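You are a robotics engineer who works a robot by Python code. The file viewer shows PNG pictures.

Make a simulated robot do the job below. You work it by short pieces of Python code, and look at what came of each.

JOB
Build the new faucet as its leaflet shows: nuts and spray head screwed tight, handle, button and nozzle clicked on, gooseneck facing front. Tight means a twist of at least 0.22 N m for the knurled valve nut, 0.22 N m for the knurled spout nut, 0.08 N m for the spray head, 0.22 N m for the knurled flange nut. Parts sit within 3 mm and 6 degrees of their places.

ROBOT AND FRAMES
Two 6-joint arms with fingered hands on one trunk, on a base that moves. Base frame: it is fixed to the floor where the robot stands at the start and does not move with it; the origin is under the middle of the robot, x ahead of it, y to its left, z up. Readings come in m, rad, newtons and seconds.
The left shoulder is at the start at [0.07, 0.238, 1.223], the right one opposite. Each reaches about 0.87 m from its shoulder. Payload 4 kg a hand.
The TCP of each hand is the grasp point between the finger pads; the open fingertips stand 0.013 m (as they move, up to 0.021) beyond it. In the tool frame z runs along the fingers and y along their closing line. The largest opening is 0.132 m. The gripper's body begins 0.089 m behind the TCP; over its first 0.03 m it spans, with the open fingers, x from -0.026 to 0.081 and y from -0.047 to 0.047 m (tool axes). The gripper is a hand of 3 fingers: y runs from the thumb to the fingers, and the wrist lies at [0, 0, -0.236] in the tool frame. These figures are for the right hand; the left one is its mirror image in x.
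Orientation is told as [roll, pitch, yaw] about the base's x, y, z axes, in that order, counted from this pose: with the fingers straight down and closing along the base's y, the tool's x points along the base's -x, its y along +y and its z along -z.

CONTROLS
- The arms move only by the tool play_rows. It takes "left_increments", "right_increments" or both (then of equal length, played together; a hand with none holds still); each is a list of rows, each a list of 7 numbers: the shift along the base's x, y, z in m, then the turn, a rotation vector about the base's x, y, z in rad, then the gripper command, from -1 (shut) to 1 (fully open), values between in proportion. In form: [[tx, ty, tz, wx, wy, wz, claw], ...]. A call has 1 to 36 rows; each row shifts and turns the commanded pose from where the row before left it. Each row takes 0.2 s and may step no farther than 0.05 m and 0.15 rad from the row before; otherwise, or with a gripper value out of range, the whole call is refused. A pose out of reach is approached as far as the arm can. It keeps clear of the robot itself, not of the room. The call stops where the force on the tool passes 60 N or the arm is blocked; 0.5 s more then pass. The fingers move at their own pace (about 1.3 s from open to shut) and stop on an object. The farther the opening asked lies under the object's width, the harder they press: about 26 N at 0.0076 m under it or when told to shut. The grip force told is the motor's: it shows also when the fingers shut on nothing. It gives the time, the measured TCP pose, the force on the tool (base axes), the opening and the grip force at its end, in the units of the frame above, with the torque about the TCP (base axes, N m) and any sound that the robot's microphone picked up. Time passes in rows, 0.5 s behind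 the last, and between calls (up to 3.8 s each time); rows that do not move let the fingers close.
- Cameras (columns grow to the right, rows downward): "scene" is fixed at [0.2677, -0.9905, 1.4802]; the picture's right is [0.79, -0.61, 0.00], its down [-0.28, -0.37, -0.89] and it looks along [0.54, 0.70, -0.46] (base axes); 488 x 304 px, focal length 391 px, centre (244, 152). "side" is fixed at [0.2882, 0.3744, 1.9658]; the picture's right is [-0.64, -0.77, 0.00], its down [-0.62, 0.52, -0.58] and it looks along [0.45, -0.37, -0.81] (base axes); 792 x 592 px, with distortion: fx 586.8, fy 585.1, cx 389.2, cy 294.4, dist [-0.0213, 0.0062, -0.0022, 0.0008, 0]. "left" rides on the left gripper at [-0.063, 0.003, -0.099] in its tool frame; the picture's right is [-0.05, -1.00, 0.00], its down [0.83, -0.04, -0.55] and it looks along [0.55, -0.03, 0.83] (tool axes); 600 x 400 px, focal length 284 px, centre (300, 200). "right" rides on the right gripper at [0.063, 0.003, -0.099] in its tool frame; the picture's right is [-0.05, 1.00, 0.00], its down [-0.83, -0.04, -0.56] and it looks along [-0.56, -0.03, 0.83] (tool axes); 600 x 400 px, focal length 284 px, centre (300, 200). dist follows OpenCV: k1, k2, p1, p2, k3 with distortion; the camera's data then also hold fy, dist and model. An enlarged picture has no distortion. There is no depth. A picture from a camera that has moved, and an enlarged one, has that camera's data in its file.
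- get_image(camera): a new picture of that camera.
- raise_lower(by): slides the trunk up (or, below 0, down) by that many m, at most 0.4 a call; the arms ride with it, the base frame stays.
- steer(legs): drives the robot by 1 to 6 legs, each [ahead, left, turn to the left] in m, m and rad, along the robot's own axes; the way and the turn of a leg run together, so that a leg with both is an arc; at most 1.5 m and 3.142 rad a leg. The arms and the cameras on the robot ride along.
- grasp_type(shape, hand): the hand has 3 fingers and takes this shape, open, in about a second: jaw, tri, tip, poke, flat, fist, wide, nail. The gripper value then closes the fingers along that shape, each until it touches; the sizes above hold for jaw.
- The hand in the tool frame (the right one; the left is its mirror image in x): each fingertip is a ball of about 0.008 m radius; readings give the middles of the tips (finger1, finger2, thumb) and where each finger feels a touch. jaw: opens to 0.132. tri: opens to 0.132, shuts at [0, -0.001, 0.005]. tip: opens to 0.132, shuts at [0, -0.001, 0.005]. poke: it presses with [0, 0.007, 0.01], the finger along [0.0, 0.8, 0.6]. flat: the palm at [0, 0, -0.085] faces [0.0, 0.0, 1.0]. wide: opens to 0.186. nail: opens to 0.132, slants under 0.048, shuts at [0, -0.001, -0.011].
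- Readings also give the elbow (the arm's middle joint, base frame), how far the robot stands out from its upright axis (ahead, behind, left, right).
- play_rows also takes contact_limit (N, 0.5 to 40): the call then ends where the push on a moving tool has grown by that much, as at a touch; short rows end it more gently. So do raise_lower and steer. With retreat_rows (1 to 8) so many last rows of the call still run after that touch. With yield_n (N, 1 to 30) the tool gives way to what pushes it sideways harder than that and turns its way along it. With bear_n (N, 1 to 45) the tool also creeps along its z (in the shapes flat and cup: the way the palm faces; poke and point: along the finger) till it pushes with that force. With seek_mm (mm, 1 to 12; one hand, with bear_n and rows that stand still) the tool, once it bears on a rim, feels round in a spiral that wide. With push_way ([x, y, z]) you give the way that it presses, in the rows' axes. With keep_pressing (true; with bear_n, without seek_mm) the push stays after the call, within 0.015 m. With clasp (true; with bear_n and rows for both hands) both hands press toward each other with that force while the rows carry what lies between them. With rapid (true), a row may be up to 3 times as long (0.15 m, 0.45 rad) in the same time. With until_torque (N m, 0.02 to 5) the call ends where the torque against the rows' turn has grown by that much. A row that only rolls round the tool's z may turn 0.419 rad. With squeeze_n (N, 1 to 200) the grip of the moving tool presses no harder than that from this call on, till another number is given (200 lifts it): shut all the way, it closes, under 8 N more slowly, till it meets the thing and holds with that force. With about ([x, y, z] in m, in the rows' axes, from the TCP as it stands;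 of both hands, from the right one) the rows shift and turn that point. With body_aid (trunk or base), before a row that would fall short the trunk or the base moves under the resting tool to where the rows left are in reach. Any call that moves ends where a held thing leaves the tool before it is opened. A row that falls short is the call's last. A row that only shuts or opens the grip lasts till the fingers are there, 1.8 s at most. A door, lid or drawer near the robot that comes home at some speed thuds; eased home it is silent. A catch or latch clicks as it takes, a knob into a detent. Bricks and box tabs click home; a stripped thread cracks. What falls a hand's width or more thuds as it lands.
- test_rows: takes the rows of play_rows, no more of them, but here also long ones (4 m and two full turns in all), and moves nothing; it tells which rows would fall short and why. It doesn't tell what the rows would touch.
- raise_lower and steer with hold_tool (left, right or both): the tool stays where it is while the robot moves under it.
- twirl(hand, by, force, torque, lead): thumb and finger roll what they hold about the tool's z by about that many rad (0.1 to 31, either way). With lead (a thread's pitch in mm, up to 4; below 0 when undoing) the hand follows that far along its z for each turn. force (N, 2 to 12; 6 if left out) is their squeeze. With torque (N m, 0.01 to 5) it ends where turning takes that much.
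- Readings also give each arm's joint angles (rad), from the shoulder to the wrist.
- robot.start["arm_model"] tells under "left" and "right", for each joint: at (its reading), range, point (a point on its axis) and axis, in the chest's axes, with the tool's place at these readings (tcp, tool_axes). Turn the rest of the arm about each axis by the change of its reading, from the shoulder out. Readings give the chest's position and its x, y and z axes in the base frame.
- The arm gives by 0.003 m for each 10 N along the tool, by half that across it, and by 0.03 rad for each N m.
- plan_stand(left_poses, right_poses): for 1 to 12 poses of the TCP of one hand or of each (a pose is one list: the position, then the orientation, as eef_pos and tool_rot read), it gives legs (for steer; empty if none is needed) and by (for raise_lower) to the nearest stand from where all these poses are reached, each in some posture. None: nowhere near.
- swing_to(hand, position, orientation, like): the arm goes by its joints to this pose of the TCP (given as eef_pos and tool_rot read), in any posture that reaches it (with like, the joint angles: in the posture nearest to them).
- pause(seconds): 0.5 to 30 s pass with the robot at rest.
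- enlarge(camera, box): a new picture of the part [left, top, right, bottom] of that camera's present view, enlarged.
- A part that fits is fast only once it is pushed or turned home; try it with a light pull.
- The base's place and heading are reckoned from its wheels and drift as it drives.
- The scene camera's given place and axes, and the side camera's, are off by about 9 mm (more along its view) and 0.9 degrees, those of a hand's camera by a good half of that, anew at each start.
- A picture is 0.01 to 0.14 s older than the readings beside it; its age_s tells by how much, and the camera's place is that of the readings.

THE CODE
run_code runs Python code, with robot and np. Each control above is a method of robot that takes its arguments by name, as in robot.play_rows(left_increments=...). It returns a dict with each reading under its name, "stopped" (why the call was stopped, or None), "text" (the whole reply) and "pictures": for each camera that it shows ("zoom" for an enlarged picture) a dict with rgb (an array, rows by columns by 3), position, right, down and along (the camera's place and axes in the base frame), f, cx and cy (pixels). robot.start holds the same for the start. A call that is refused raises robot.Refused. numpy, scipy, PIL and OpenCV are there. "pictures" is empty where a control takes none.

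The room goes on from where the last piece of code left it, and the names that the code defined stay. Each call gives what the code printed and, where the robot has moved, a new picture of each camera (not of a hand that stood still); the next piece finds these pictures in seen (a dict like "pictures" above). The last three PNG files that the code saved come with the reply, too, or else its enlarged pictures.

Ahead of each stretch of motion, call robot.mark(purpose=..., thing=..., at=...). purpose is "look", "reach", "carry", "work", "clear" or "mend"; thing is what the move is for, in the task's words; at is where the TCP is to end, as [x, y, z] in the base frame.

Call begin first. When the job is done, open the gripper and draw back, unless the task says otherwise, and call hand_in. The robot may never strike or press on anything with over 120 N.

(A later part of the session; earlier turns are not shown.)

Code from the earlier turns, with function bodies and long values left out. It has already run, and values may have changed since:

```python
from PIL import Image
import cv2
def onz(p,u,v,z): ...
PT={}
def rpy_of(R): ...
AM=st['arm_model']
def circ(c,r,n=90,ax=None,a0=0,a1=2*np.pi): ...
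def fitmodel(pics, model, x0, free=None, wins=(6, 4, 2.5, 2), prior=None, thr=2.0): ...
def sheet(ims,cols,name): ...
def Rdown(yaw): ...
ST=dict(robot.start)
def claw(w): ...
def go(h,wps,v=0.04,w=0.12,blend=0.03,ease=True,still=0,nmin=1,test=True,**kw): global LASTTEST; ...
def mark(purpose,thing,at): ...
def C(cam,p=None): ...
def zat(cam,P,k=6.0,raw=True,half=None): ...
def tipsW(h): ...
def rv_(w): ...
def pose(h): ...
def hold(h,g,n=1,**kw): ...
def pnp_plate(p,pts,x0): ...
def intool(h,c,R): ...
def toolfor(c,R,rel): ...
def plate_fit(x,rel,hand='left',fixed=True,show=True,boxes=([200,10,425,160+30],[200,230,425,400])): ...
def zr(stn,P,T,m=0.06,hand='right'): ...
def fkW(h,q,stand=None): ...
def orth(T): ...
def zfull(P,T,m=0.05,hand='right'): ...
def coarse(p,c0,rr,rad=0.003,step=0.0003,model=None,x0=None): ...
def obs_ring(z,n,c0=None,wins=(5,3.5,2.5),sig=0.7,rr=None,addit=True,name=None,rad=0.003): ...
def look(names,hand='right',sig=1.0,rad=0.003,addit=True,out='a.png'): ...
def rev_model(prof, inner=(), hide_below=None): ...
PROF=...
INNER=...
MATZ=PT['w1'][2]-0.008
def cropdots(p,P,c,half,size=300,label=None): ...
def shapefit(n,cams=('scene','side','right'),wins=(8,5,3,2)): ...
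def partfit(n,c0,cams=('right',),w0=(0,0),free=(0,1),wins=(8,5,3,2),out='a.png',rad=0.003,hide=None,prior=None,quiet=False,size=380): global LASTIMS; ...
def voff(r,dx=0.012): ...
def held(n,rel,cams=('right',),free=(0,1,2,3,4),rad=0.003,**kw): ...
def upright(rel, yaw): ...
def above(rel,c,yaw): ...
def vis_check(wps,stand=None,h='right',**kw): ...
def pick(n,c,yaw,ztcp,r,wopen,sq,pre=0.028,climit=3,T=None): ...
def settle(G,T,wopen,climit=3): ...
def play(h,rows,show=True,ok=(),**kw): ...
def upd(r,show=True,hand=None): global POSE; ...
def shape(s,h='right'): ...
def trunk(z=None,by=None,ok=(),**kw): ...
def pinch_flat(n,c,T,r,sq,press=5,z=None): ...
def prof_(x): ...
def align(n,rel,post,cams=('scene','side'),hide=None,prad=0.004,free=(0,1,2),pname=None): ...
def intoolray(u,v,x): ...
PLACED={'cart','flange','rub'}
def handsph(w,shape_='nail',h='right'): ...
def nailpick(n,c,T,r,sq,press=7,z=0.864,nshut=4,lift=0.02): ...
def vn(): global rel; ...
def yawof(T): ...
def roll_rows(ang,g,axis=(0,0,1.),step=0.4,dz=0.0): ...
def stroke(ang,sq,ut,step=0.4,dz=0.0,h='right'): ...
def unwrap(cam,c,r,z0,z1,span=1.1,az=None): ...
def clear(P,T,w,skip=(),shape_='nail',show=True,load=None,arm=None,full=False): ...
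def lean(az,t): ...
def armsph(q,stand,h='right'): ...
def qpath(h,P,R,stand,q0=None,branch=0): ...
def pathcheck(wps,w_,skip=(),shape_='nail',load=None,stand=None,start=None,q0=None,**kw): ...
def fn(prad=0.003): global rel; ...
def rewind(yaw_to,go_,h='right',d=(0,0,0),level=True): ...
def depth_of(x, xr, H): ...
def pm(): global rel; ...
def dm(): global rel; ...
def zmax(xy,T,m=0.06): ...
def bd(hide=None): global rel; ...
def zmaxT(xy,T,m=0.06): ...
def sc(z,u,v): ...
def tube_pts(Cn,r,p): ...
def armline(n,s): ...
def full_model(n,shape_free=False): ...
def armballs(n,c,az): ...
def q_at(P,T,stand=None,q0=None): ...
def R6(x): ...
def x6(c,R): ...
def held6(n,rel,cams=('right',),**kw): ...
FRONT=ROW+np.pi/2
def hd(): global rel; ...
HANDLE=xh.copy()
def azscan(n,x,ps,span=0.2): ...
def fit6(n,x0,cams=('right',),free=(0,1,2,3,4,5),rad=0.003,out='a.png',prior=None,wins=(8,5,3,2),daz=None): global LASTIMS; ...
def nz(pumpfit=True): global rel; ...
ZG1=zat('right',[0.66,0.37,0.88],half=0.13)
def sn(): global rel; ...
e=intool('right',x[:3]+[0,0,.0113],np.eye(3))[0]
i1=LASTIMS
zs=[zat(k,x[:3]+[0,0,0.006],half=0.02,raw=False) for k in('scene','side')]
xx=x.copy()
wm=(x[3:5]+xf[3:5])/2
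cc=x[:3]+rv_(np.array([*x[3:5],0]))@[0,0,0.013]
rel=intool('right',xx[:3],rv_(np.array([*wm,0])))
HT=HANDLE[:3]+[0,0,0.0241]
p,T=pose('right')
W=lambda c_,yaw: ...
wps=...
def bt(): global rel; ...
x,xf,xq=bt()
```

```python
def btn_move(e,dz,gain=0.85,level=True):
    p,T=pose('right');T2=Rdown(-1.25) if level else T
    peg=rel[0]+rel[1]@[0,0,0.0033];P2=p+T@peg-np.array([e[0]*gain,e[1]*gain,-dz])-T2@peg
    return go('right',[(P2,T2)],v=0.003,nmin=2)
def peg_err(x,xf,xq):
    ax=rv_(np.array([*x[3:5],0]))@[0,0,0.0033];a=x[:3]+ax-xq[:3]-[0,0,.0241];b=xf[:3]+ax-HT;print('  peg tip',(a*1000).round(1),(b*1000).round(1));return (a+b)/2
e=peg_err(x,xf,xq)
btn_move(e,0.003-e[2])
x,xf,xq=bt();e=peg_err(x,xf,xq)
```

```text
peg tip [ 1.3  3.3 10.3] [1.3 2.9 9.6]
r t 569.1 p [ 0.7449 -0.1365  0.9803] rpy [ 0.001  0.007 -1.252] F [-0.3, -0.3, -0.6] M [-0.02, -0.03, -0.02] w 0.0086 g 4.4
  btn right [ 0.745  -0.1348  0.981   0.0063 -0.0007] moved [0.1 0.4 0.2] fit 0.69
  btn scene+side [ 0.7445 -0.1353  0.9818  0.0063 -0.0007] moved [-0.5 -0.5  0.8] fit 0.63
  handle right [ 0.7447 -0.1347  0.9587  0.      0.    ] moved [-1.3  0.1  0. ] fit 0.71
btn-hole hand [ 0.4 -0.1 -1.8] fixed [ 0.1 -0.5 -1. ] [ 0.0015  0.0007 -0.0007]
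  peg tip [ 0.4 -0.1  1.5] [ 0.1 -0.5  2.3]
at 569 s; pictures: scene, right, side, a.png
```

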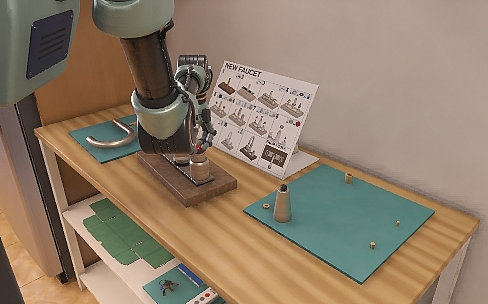

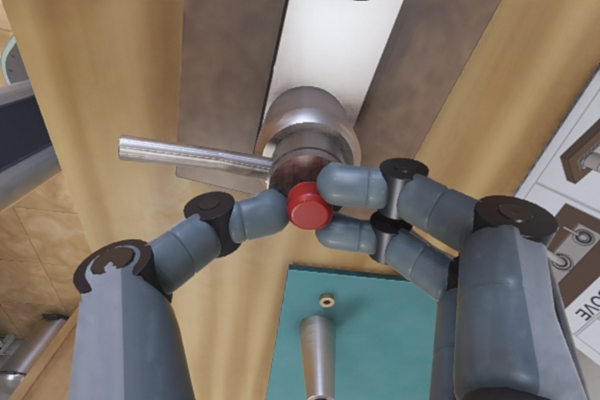

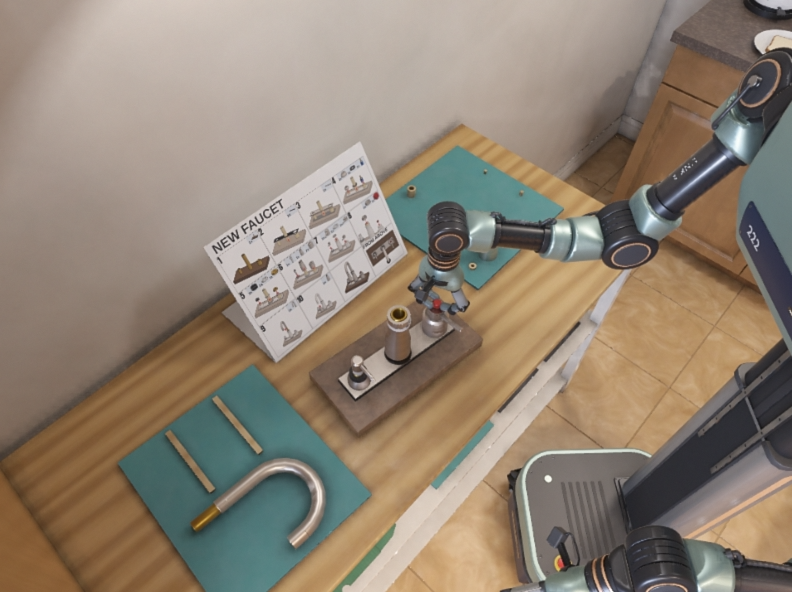

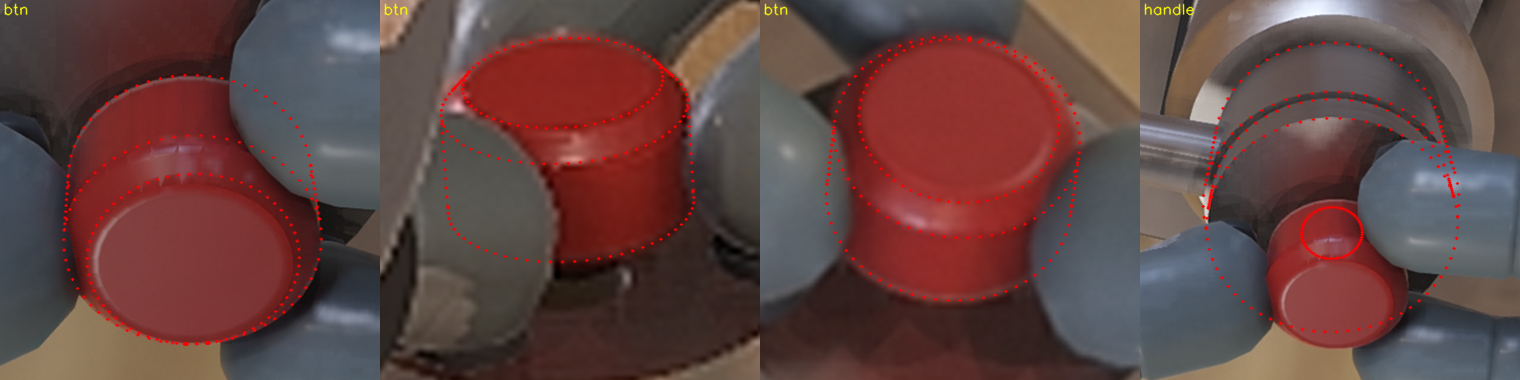

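```python
r=play('right',[[0,0,-0.001,0,0,0,-1.]]*8,contact_limit=4)
x,xf,xq=bt();e=peg_err(x,xf,xq);print(ST['right_touch'],ST['right_fingertips'])
```

```text
r t 570.9 p [ 0.7449 -0.1359  0.9779] rpy [-0.001  0.005 -1.249] F [-0.6, 0.4, 1.1] M [0.0, 0.0, -0.01] w 0.0089 g 5.9
   STOP: stopped in row 6 (right hand): the force on the tool changed by as much as was asked 
  btn right [ 0.7456 -0.1336  0.9795  0.0377 -0.0349] moved [0.6 0.6 0.9] fit 0.66
  btn scene+side [ 0.7455 -0.1343  0.9796  0.0377 -0.0349] moved [-0.1 -0.6  0.1] fit 0.62
  handle right [ 0.7445 -0.1343  0.9587  0.      0.    ] moved [-1.5  0.4  0. ] fit 0.81
btn-hole hand [ 1.1  0.7 -3.3] fixed [ 1.   0.5 -3.2] [ 0.0019  0.0014 -0.0016]
  peg tip [1.  0.6 0. ] [0.9 0.4 0.1]
[[0.0078, 0.0068, -0.0115], [-0.0059, 0.0056, -0.0108], [0.0005, -0.0083, -0.0125]] [[0.0124, 0.0118, -0.0118], [-0.012, 0.0106, -0.0103], [0.0005, -0.0144, -0.0123]]
at 571 s; pictures: scene, side, a.png
```

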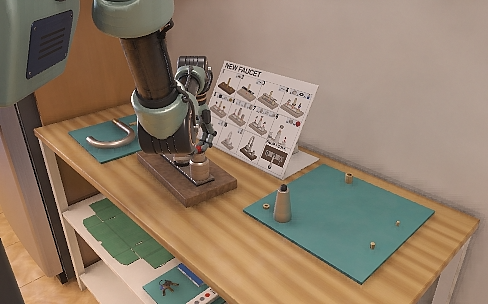

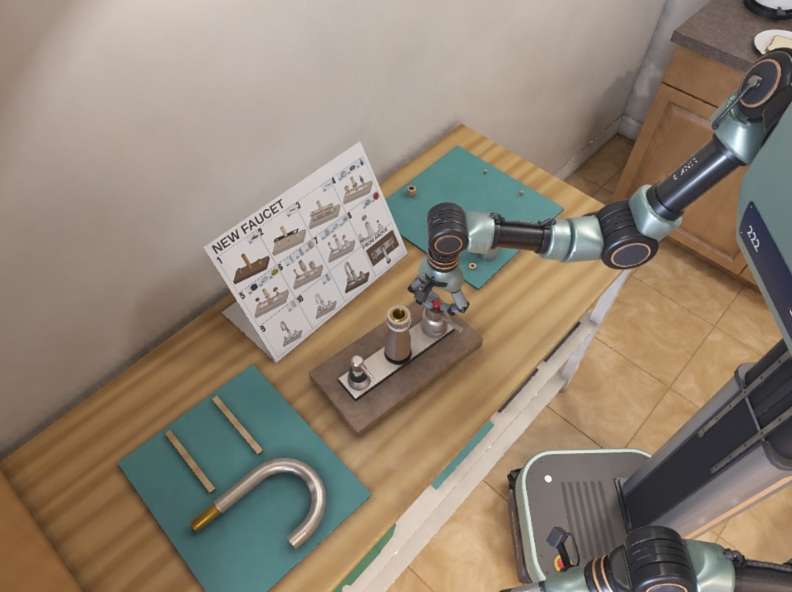

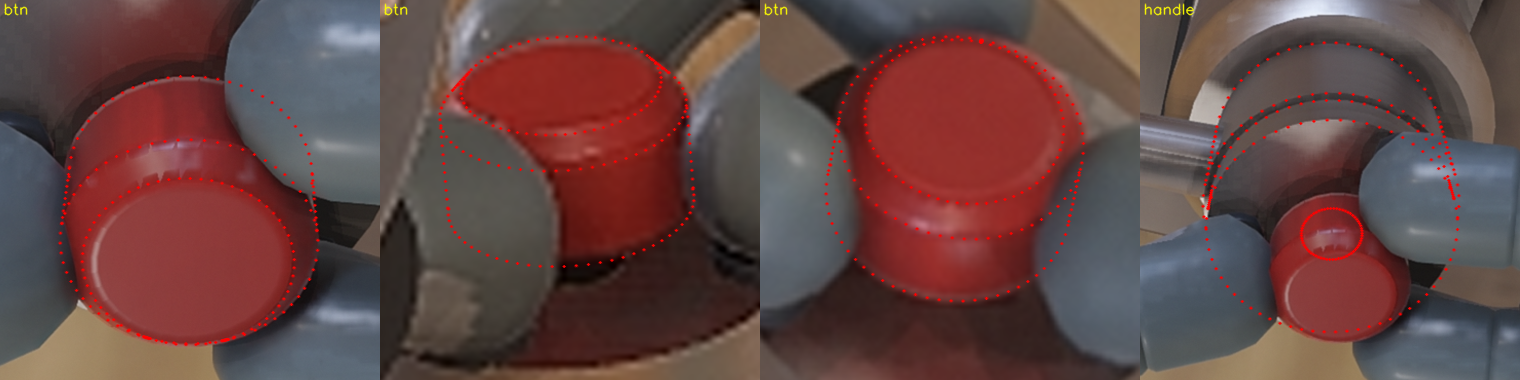

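```python
zs=[zat(k,HT+[0,0,0.004],half=0.03,raw=False) for k in('scene','side','right')]
ims=[]
for z in zs:
    im=cropdots(z,np.vstack([circ(HT,0.0041,24),circ(HT,0.0169,60)]),HT+[0,0,0.004],0.028,600);ims.append(np.clip(255*(im/255.)**0.7,0,255).astype(np.uint8))
sheet(ims,3,'a.png');print(tipsW('right')-HT)
```

```text
[[ 0.0077  0.0144  0.0069]
 [ 0.0143 -0.0092  0.0053]
 [-0.0134 -0.0052  0.0074]]
at 571 s; pictures: a.png
```

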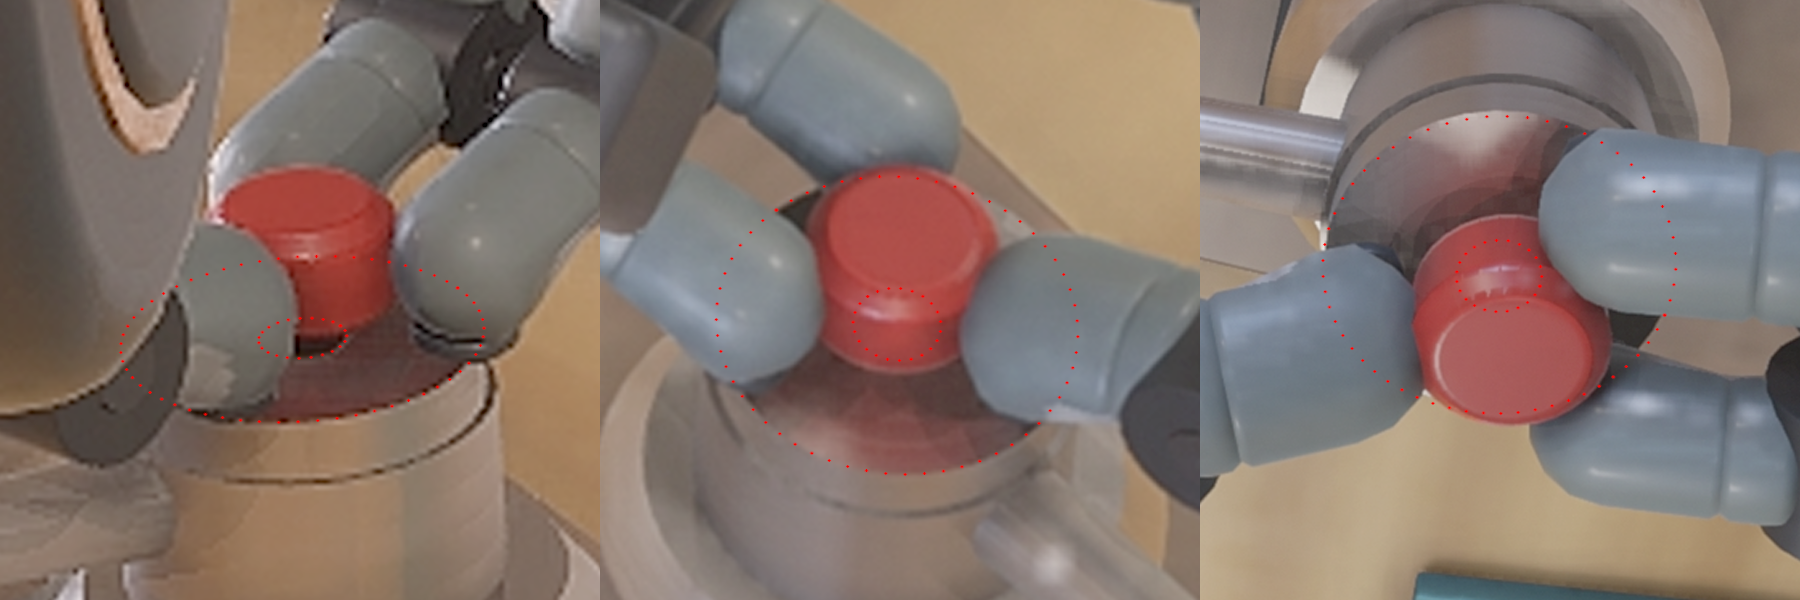

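```python
r=play('right',[[-0.0004,-0.0002,0.0004,0,0,0,-1.],[-0.0004,-0.0002,0,0,0,0,-1.]]+[[0,0,-0.0005,0,0,0,-1.]]*3,contact_limit=3)
x,xf,xq=bt();e=peg_err(x,xf,xq);print(ST['right_touch'],ST['right_fingertips'])
```

```text
r t 572.8 p [ 0.7453 -0.1365  0.9789] rpy [-0.001  0.006 -1.249] F [-0.1, -0.4, 0.5] M [-0.01, 0.01, 0.0] w 0.009 g 5.0
   STOP: stopped in row 5 (right hand): the force on the tool changed by as much as was asked 
  btn right [ 0.7461 -0.1344  0.9802  0.0273 -0.0315] moved [ 0.  -0.2 -0.3] fit 0.74
  btn scene+side [ 0.7446 -0.1346  0.9792  0.0273 -0.0315] moved [-1.4 -0.2 -1. ] fit 0.60
  handle right [ 0.746  -0.1353  0.9587  0.      0.    ] moved [ 0.  -0.5  0. ] fit 0.80
btn-hole hand [ 0.1  0.9 -2.6] fixed [ 0.2  0.1 -3.6] [ 0.0017  0.0014 -0.0013]
  peg tip [-0.   0.8  0.7] [ 0.1  0.1 -0.3]
[[0.0084, 0.0066, -0.0116], [-0.0066, 0.0071, -0.0101], [0.0002, -0.008, -0.0126]] [[0.0124, 0.0118, -0.0118], [-0.0117, 0.011, -0.0109], [0.0005, -0.0144, -0.0123]]
at 573 s; pictures: scene, side, a.png
```

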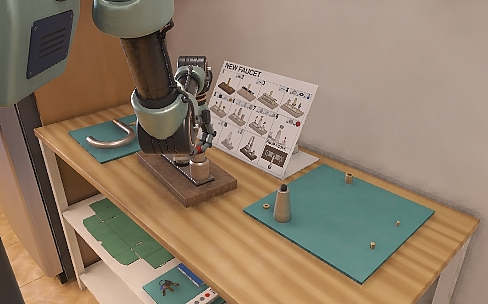

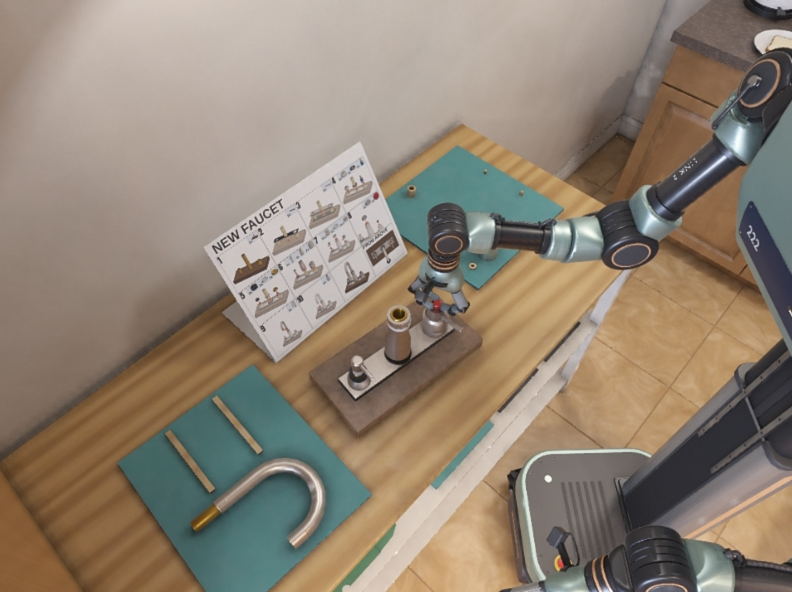

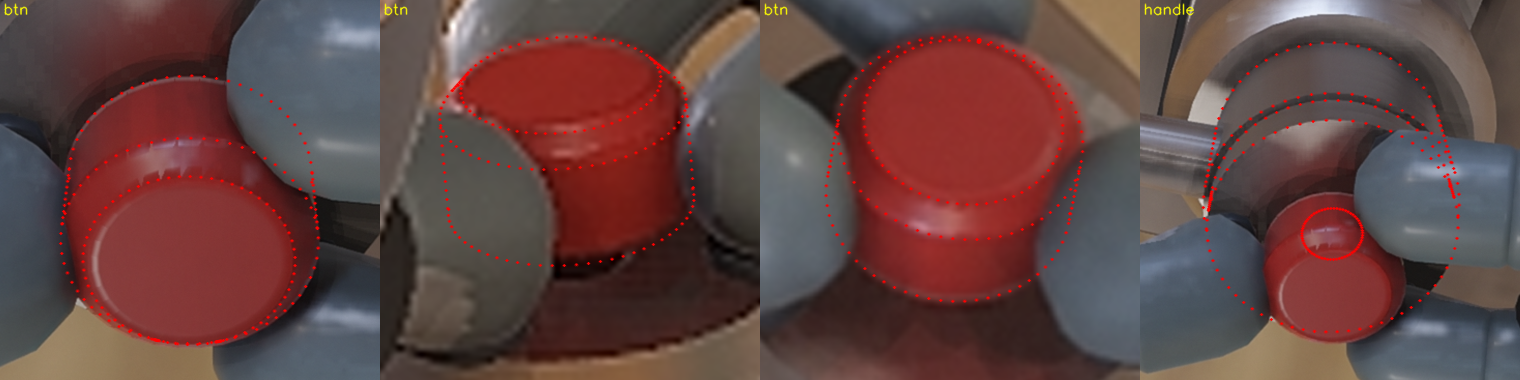

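```python
hold('right',claw(0.0155),1)
x,xf,xq=bt();e=peg_err(x,xf,xq);print(ST['right_touch'],ST['right_fingertips'])
```

```text
r t 573.7 p [ 0.7453 -0.1363  0.9789] rpy [-0.     0.006 -1.249] F [-0.2, 0.7, 1.2] M [-0.01, 0.01, -0.01] w 0.0141 g 0.0
  btn right [ 0.7455 -0.134   0.9785  0.0304 -0.0011] moved [-0.6  0.3 -1.7] fit 0.79
  btn scene+side [ 0.7442 -0.1346  0.9766  0.0304 -0.0011] moved [-1.3 -0.5 -1.9] fit 0.71
  handle right [ 0.746  -0.1354  0.9587  0.      0.    ] moved [ 0.  -0.6  0. ] fit 0.85
btn-hole hand [-0.5  1.3 -4.3] fixed [-0.3  0.2 -6.2] [0.0021 0.0008 0.0004]
  peg tip [-0.5  1.2 -1. ] [-0.3  0.1 -2.9]
None [[0.0121, 0.0149, -0.011], [-0.0121, 0.013, -0.0112], [0.0001, -0.0182, -0.012]]
at 574 s; pictures: scene, right, side, a.png
```

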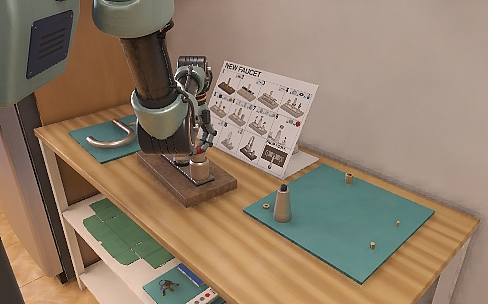

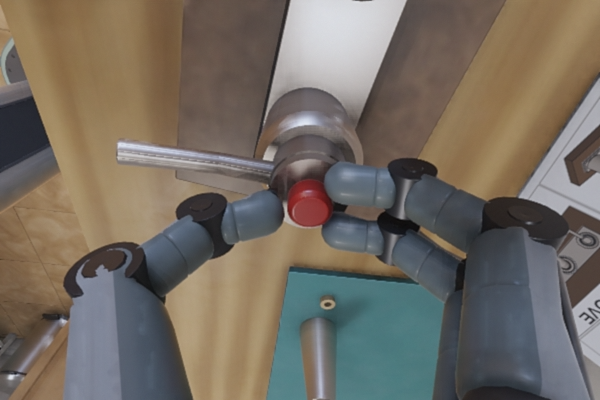

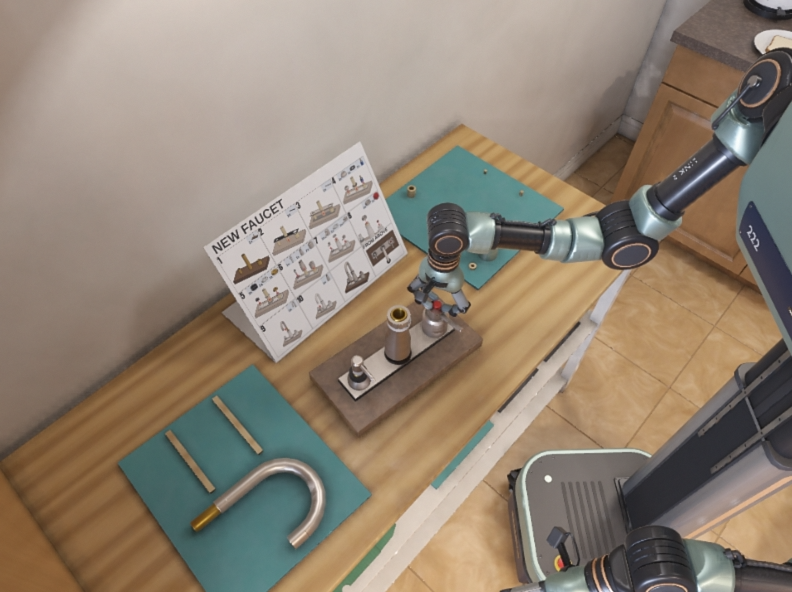

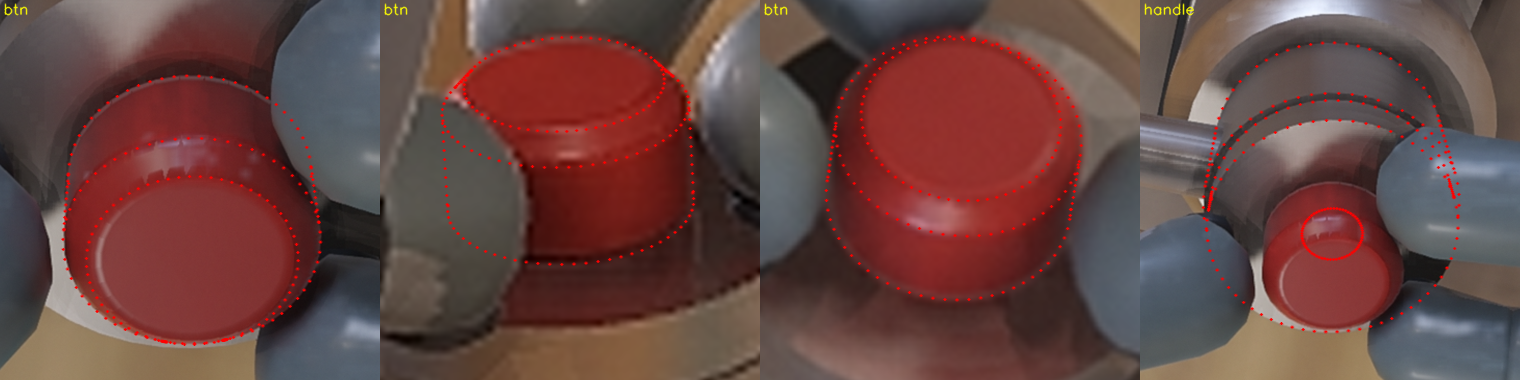

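```python
p,T=pose('right');th=np.array(ST['right_fingertips'][2]);cb=np.array([0.7455,-0.1350,0.9939]);g=claw(0.0155)
P2=cb+[0,0,0.009+0.004]-T@np.array([0.0,-0.0178,-0.012]);print(P2-p)
mark('work','red button',P2-[0,0,0.005])
go('right',[([p[0],p[1],P2[2]+0.002],T,claw(0.019)),(P2+[0,0,0.002],T,g),(P2,T,g)],v=0.012,blend=0.002,squeeze_n=26)
print(tipsW('right')[2]-cb)
xq=partfit('handle',HANDLE[:3]+[0.0015,0,0],('right',),rad=0.003);i1=LASTIMS;print(tipsW('right')[2]-xq[:3])
zs=[zat(k,HT+[0,0,0.012],half=0.03,raw=False) for k in('scene','side')]
sheet(i1+[cropdots(z,np.array([cb]),HT+[0,0,0.012],0.028,380) for z in zs],3,'a.png')
```

```text
[0.017 0.007 0.016]
r t 575.0 p [ 0.761  -0.1303  0.9943] rpy [-0.002  0.006 -1.249] F [1.1, 0.3, -1.0] M [-0.02, 0.0, -0.01] w 0.0164 g 0.1
[-0.001  -0.0009  0.0136]
  handle right [ 0.7455 -0.1355  0.9587  0.      0.    ] moved [-0.5 -0.7  0. ] fit 0.66
[-0.001  -0.0005  0.0488]
at 575 s; pictures: scene, right, side, a.png
```

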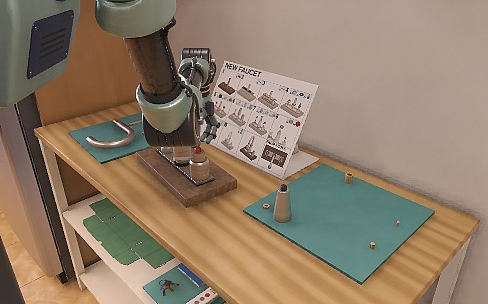

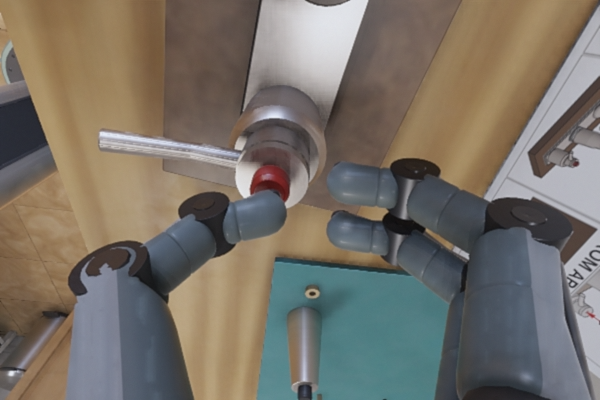

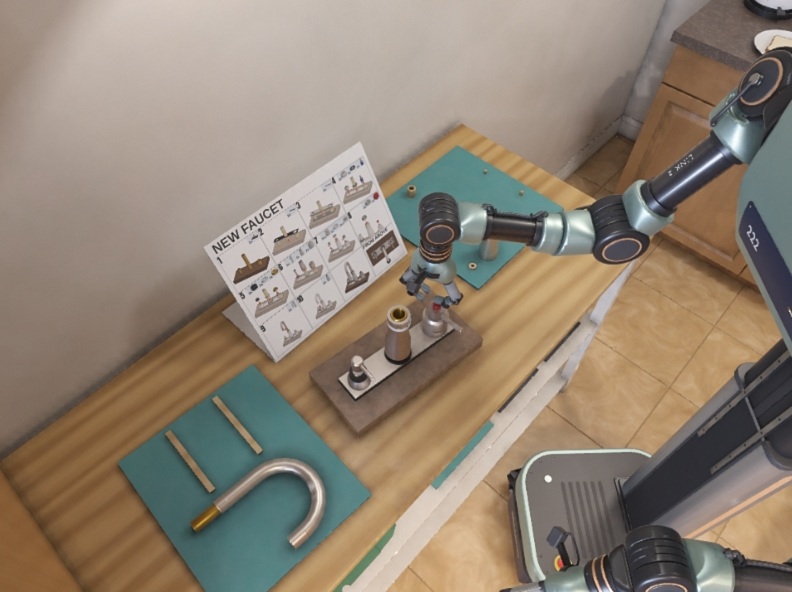

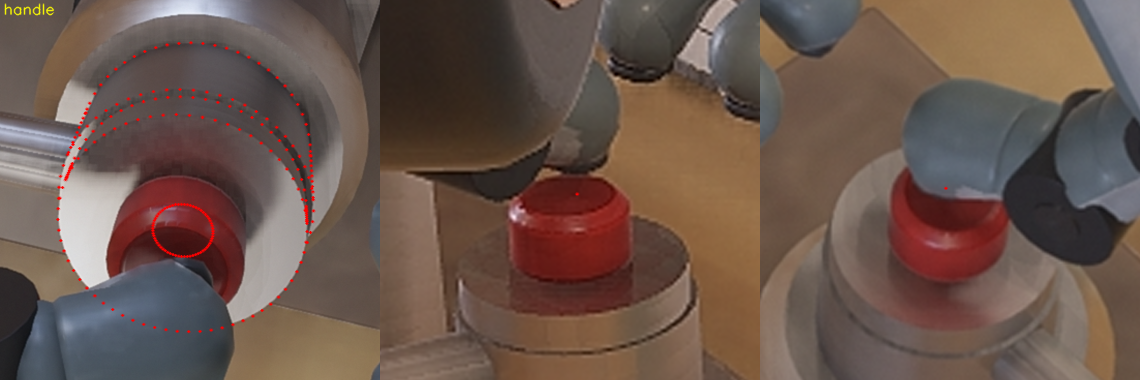

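```python
r=play('right',[[0.0003,0.0002,-0.0015,0,0,0,g]]+[[0,0,-0.0015,0,0,0,g]]*9,contact_limit=12)
print(ST['right_fingertips'],ST['right_touch'])
xf=partfit('btn',HT+[0,0,-0.007],('scene','side'),free=(0,1,2),rad=0.002);print((xf[:3]+[0,0,0.0074]-HT)*1000)
```

```text
r t 577.5 p [ 0.7618 -0.1292  0.9887] rpy [-0.001  0.009 -1.249] F [-0.1, -1.1, 5.2] M [-0.04, 0.05, 0.03] w 0.0164 g 0.0
   STOP: stopped in row 10 (right hand): the force on the tool changed by as much as was asked ['heard: snap']
[[0.0121, 0.0163, -0.011], [-0.0109, 0.0158, -0.0102], [-0.0002, -0.017, -0.011]] [None, None, [-0.0007, -0.0151, -0.0024]]
  btn scene+side [ 0.7444 -0.1349  0.9757  0.      0.    ] moved [-0.1 -0.1 -0.1] fit 0.77
[-0.0509 -0.072   0.2782]
at 577 s; pictures: scene, right, side, a.png
```

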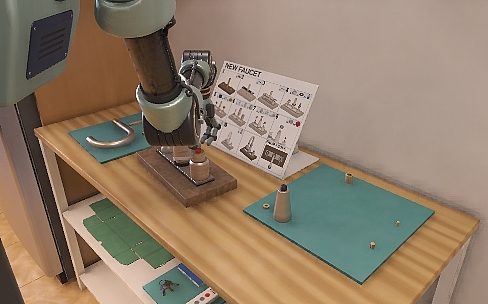

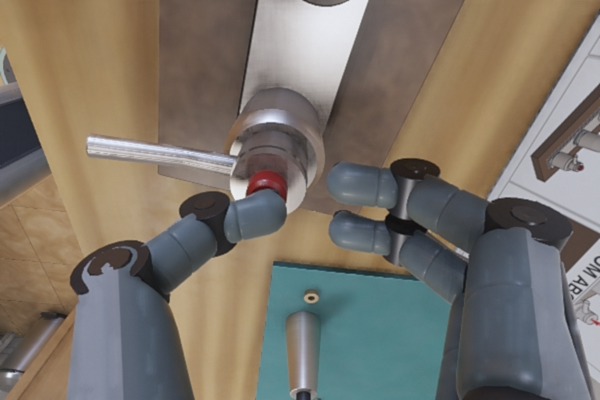

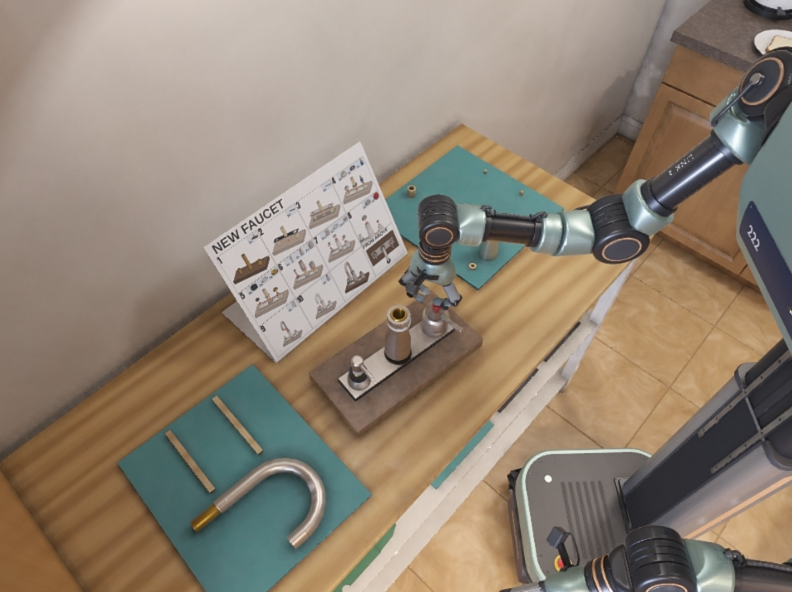

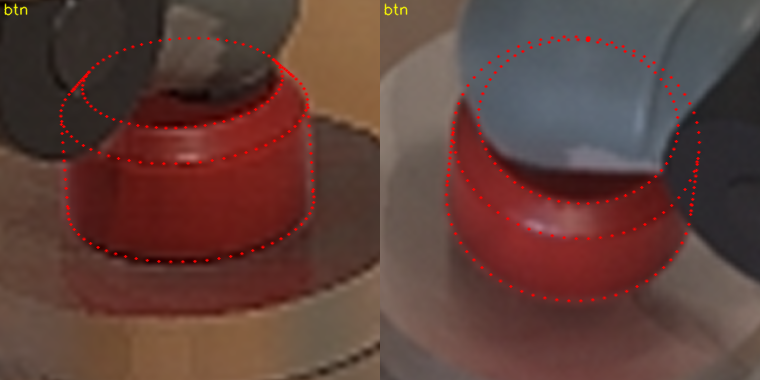

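```python
GC=np.array([0.655,0.365,0.88])
ZG2=zat('side',GC,half=0.13,raw=False);ZG3=zat('scene',GC,half=0.10,raw=False)
sheet([cv2.resize(z['rgb'],(800,560)) for z in(ZG2,ZG3,C(ZG1))],3,'a.png')
L=lambda a,b:PT['L2']*(1-a)*(1-b)+PT['L3']*a*(1-b)+PT['L1']*(1-a)*b+PT['L0']*a*b
z1=zat('side',L(0.75,0.15),k=6);z2=zat('scene',L(0.75,0.15),k=6);z3=zat('scene',L(0.15,0.15),k=6)
sheet([cv2.resize(z['rgb'],(800,560)) for z in(z1,z2,z3)],3,'b.png')
```

```text
at 577 s; pictures: none, as the robot has not moved
```

View /tmp/a.png

```text
The path /tmp/a.png does not exist. Please provide a valid path.
```

```python
import os;print(os.getcwd(),os.path.exists('a.png'),Image.open('a.png').size,Image.open('b.png').size)
sheet([cv2.resize(z['rgb'],(640,448)) for z in(ZG2,ZG3,C(ZG1))],3,'a.png')
sheet([cv2.resize(z['rgb'],(640,448)) for z in(z1,z2,z3)],3,'b.png')
```

```text
/workdir/runs/start0 True (2400, 560) (2400, 560)
at 577 s; pictures: a.png, b.png
```

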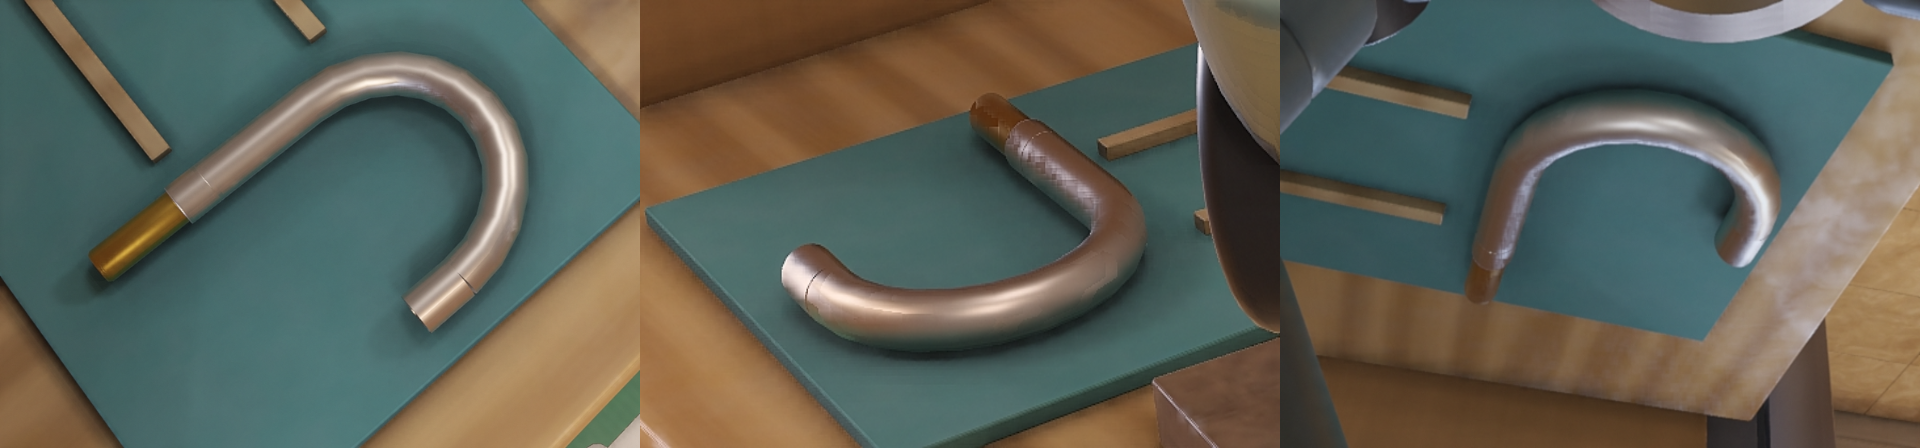

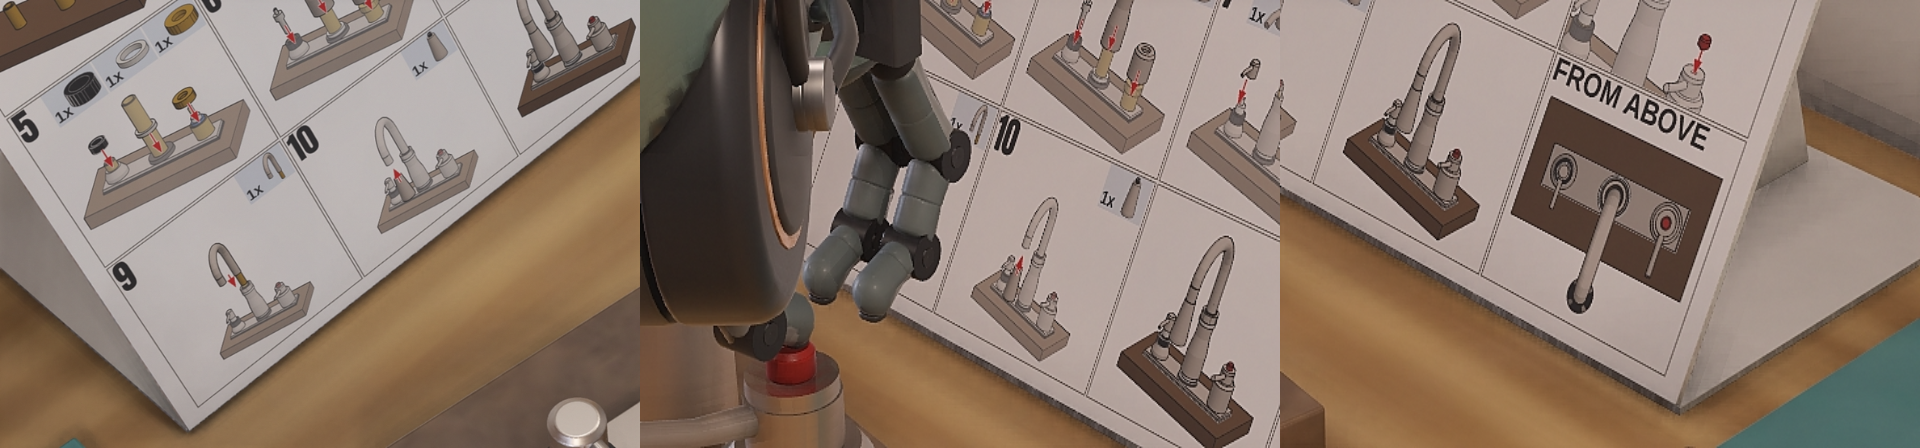

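```python
H_,W_=ZG2['rgb'].shape[:2];S=lambda u,v:onz(ZG2,u*W_/640,v*H_/448,MATZ+0.013)
tip,sho,end,mid=S(103,264),S(180,204),S(420,313),S(467,283);print(tip,sho,end,mid)
zg=(sho-tip)/np.linalg.norm(sho-tip);xg=(end-sho)-zg*((end-sho)@zg);print(np.linalg.norm(sho-tip),np.linalg.norm(xg),(end-sho)@zg,(mid-sho)@zg);xg/=np.linalg.norm(xg)
RG0=np.stack([xg,np.cross(zg,xg),zg],1);print(RG0)
def gline(s,n=(8,18,40,5)):
    Lb,rb,rt,L1,Ra,L2=s[:6]
    A=np.stack([np.zeros(n[0]),np.zeros(n[0]),np.linspace(-Lb+.003,-.003,n[0])],1);B=np.stack([np.zeros(n[1]),np.zeros(n[1]),np.linspace(.003,L1,n[1])],1)
    t=np.linspace(0,np.pi,n[2]+2)[1:-1];Cc=np.stack([Ra-Ra*np.cos(t),0*t,L1+Ra*np.sin(t)],1);D=np.stack([np.full(n[3],2*Ra),np.zeros(n[3]),np.linspace(L1,L1-L2+.002,n[3])],1)
    return A,np.vstack([B,Cc,D])
def gmodel(R0,shape=None):
    def f(x,p):
        s=x[6:] if shape is None else shape;Lb,rb,rt,L1,Ra,L2=s[:6];R=rv_(np.array(x[3:6]))@R0;c=np.array(x[:3]);A,B=gline(s)
        P1,Q1=tube_pts(c+A@R.T,rb,p);P2,Q2=tube_pts(c+B@R.T,rt,p);P=[P1,P2];Q=[Q1,Q2]
        e=(p['position']-c)@R0
        for (cx,cz,r) in((0,-Lb,rb),(0,0,rt),(2*Ra,L1-L2,rt)):
            key=(id(p),cx>0,cz<-.01)
            if key not in f.az: f.az[key]=np.arctan2(e[1],e[0]-cx)
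            t=f.az[key]+np.linspace(-1.1,1.1,9);u=np.stack([np.cos(t),np.sin(t),0*t],1);w=np.stack([-np.sin(t),np.cos(t),0*t],1)
            X=np.array([cx,0,cz])+r*u;P.append(c+X@R.T);Q.append(c+(X+1e-4*w)@R.T)
        return np.vstack(P),np.vstack(Q)
    f.az={};return f
s0=[np.linalg.norm(sho-tip),0.0115,0.0135,(mid-sho)@zg,abs((end-sho)@xg)/2,(mid-end)@zg]
md=gmodel(RG0);x0=np.array([*sho,0,0,0,*s0])
xg_,m,fr=fitmodel([ZG2,ZG3],md,x0,wins=(6,4,3,2));print(xg_,fr)
sheet([cropdots(z,md(xg_,z)[0],GC,0.13,620) for z in(ZG2,ZG3,C(ZG1))],3,'a.png')
```

```text
[0.7106 0.471  0.8823] [0.7138 0.4209 0.8823] [0.5768 0.3511 0.8823] [0.5741 0.3219 0.8823]
0.05018983430571509 0.14109168737903025 0.06110926985560304 0.0900510176475908
[[-0.998   0.      0.0627]
 [-0.0627 -0.     -0.998 ]
 [ 0.     -1.      0.    ]]
[ 0.7128  0.4224  0.8832 -0.     -0.0002  0.0013  0.0488  0.0109  0.013   0.0899  0.0699  0.0299] 0.8851963746223565
at 577 s; pictures: a.png
```

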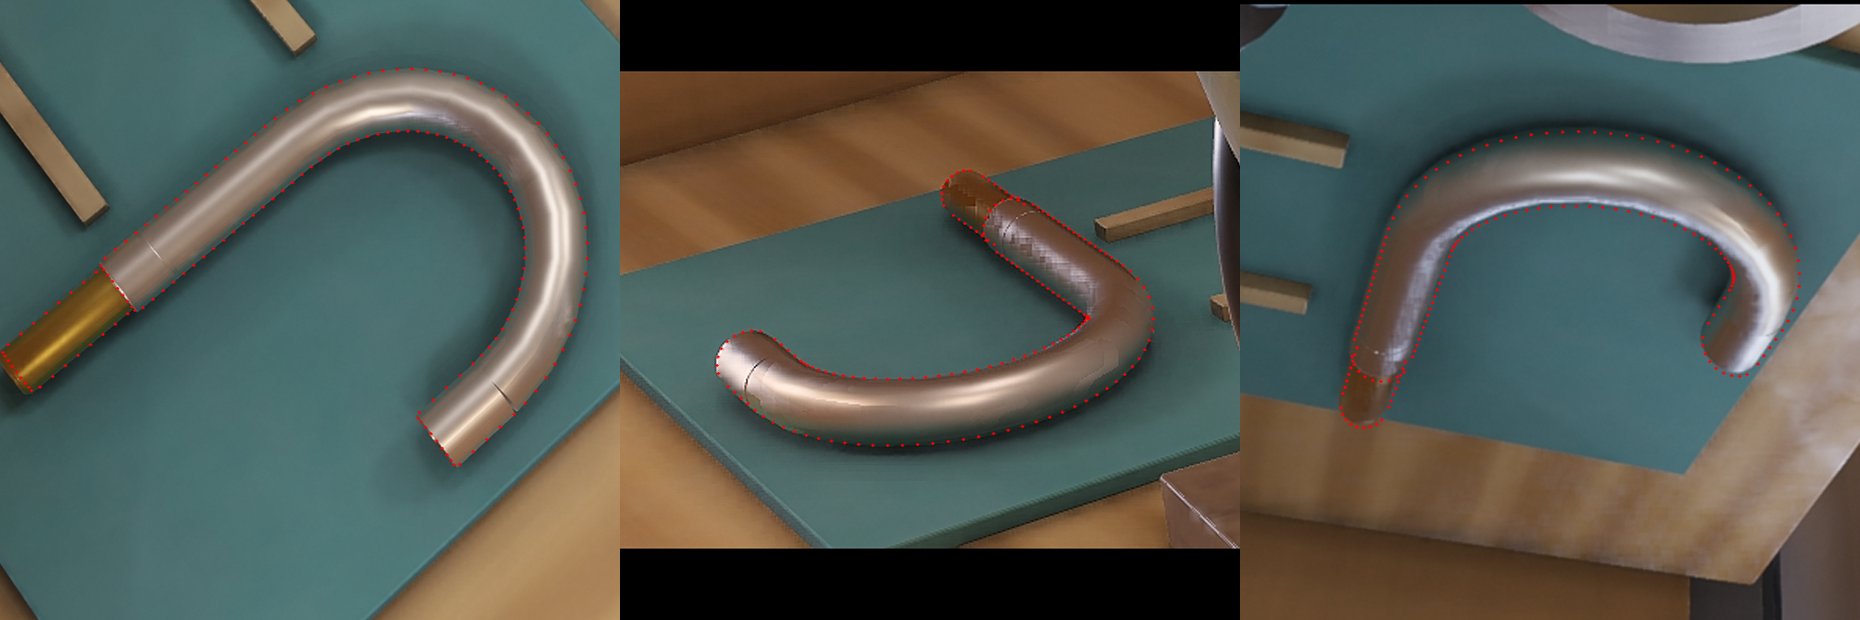

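```python
GS=xg_[6:].copy();GO0=xg_[:3].copy();GR0=rv_(xg_[3:6])@RG0
GRF=np.stack([[np.cos(FRONT),np.sin(FRONT),0],np.cross([0,0,1.],[np.cos(FRONT),np.sin(FRONT),0]),[0,0,1.]],1);GOF=PT['PM'].copy()
END=GOF+GRF@[2*GS[4],0,GS[3]-GS[5]];print('end',END)
for n,(u,v) in dict(b1=(152,158),b1b=(170,146),b2=(308,40),b2b=(326,28)).items(): print(n,onz(ZG2,u*W_/640,v*H_/448,MATZ+0.006))
print(AM['left']['range'])
def gtool(al):   # left tool in the gooseneck's frame; al: lean toward the brass end
    tz=np.array([0,np.cos(al),-np.sin(al)]);ty=np.array([-1.,0,0]);T=np.stack([np.cross(ty,tz),ty,tz],1);return np.array([GS[4],0,0.081])+tz*0.009,T
for al in(0,0.4):
    P,T=gtool(al);print(GO0+GR0@P,rpy_of(GR0@T),GOF+GRF@P,(GRF@T).round(2))
def sideR(b,t):  # right tool pointing toward azimuth b, t from vertical, camera on top
    return lean(b,t)@Rdown(b+np.pi)
print(sideR(0,np.pi/2).round(2))
```

```text
end [ 0.606  -0.0315  1.1111]
b1 [0.7509 0.4198 0.8753]
b1b [0.7507 0.4082 0.8753]
b2 [0.7572 0.311  0.8753]
b2b [0.757  0.2984 0.8753]
[[-1.15192, 2.96706], [-0.40143, 2.56563], [0.0, 0.0], [0.03491, 2.51327], [-2.86234, 2.86234], [-2.00713, 2.00713], [-3.00197, 3.00197]]
[0.6483 0.3371 0.8742] [ 0.0002 -0.0001 -1.5068] [ 0.6757 -0.0413  1.1321] [[ 0.    1.   -0.01]
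 [ 0.   -0.01 -1.  ]
 [-1.    0.    0.  ]]
[0.6481 0.3406 0.8749] [ 0.0002  0.3999 -1.5067] [ 0.6757 -0.0406  1.1286] [[ 0.    1.   -0.01]
 [ 0.39 -0.01 -0.92]
 [-0.92  0.   -0.39]]
[[ 0. -0.  1.]
 [-0. -1.  0.]
 [ 1. -0. -0.]]
at 577 s; pictures: none, as the robot has not moved
```

```python
print(ST.keys())
print(pose('right'), pose('left'))
```

```text
dict_keys(['stopped', 'text', 'time_s', 'left_eef_pos', 'left_tool_rot', 'left_wrist_force', 'left_moment', 'left_width', 'left_grasp_force', 'left_shape', 'left_fingertips', 'left_joint angles', 'left_elbow', 'right_eef_pos', 'right_tool_rot', 'right_wrist_force', 'right_moment', 'right_width', 'right_grasp_force', 'right_shape', 'right_fingertips', 'right_joint angles', 'right_elbow', 'trunk travel left (down, up)', 'robot x, y, heading', 'stands out', 'chest position', 'chest axes', 'pictures', 'arm_model', "left joints allow a turn about the tool's z of", 'left_touch', 'left_mean force', 'right_mean force', 'stopped in row 17 (left hand)', 'cut short', "right joints allow a turn about the tool's z of", 'right_touch', 'stopped in row 10 (right hand)', 'stopped in row 4 (right hand)', 'stopped in row 5 (right hand)', 'stopped in row 6 (right hand)', 'fingers rolled', 'strokes', 'stopped in row 7 (right hand)', 'stopped in row 9 (right hand)', 'stopped in row 14 (right hand)', 'stopped in row 15 (right hand)', 'stopped in row 27 (right hand)', 'heard', 'stopped in row 11 (right hand)', 'stopped in row 3 (right hand)', 'stopped in row 8 (right hand)'])
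(array([ 0.7618, -0.1292,  0.9887]), array([[-0.3165,  0.9486, -0.0042],
       [ 0.9486,  0.3165,  0.0081],
       [ 0.009 , -0.0014, -1.    ]])) (array([0.2619, 0.1739, 1.0327]), array([[-0.8663,  0.3758,  0.329 ],
       [ 0.4985,  0.6093,  0.6166],
       [ 0.0313,  0.6982, -0.7152]]))
at 577 s; pictures: none, as the robot has not moved
```

```python
from PIL import Image
a=robot.get_image(camera='side')['pictures']['side']['rgb'];b=robot.get_image(camera='scene')['pictures']['scene']['rgb']
Image.fromarray(a).resize((1584,1184),Image.LANCZOS).save('a.png');Image.fromarray(b).resize((1464,912),Image.LANCZOS).save('b.png')
```

```text
at 577 s; pictures: a.png, b.png
```

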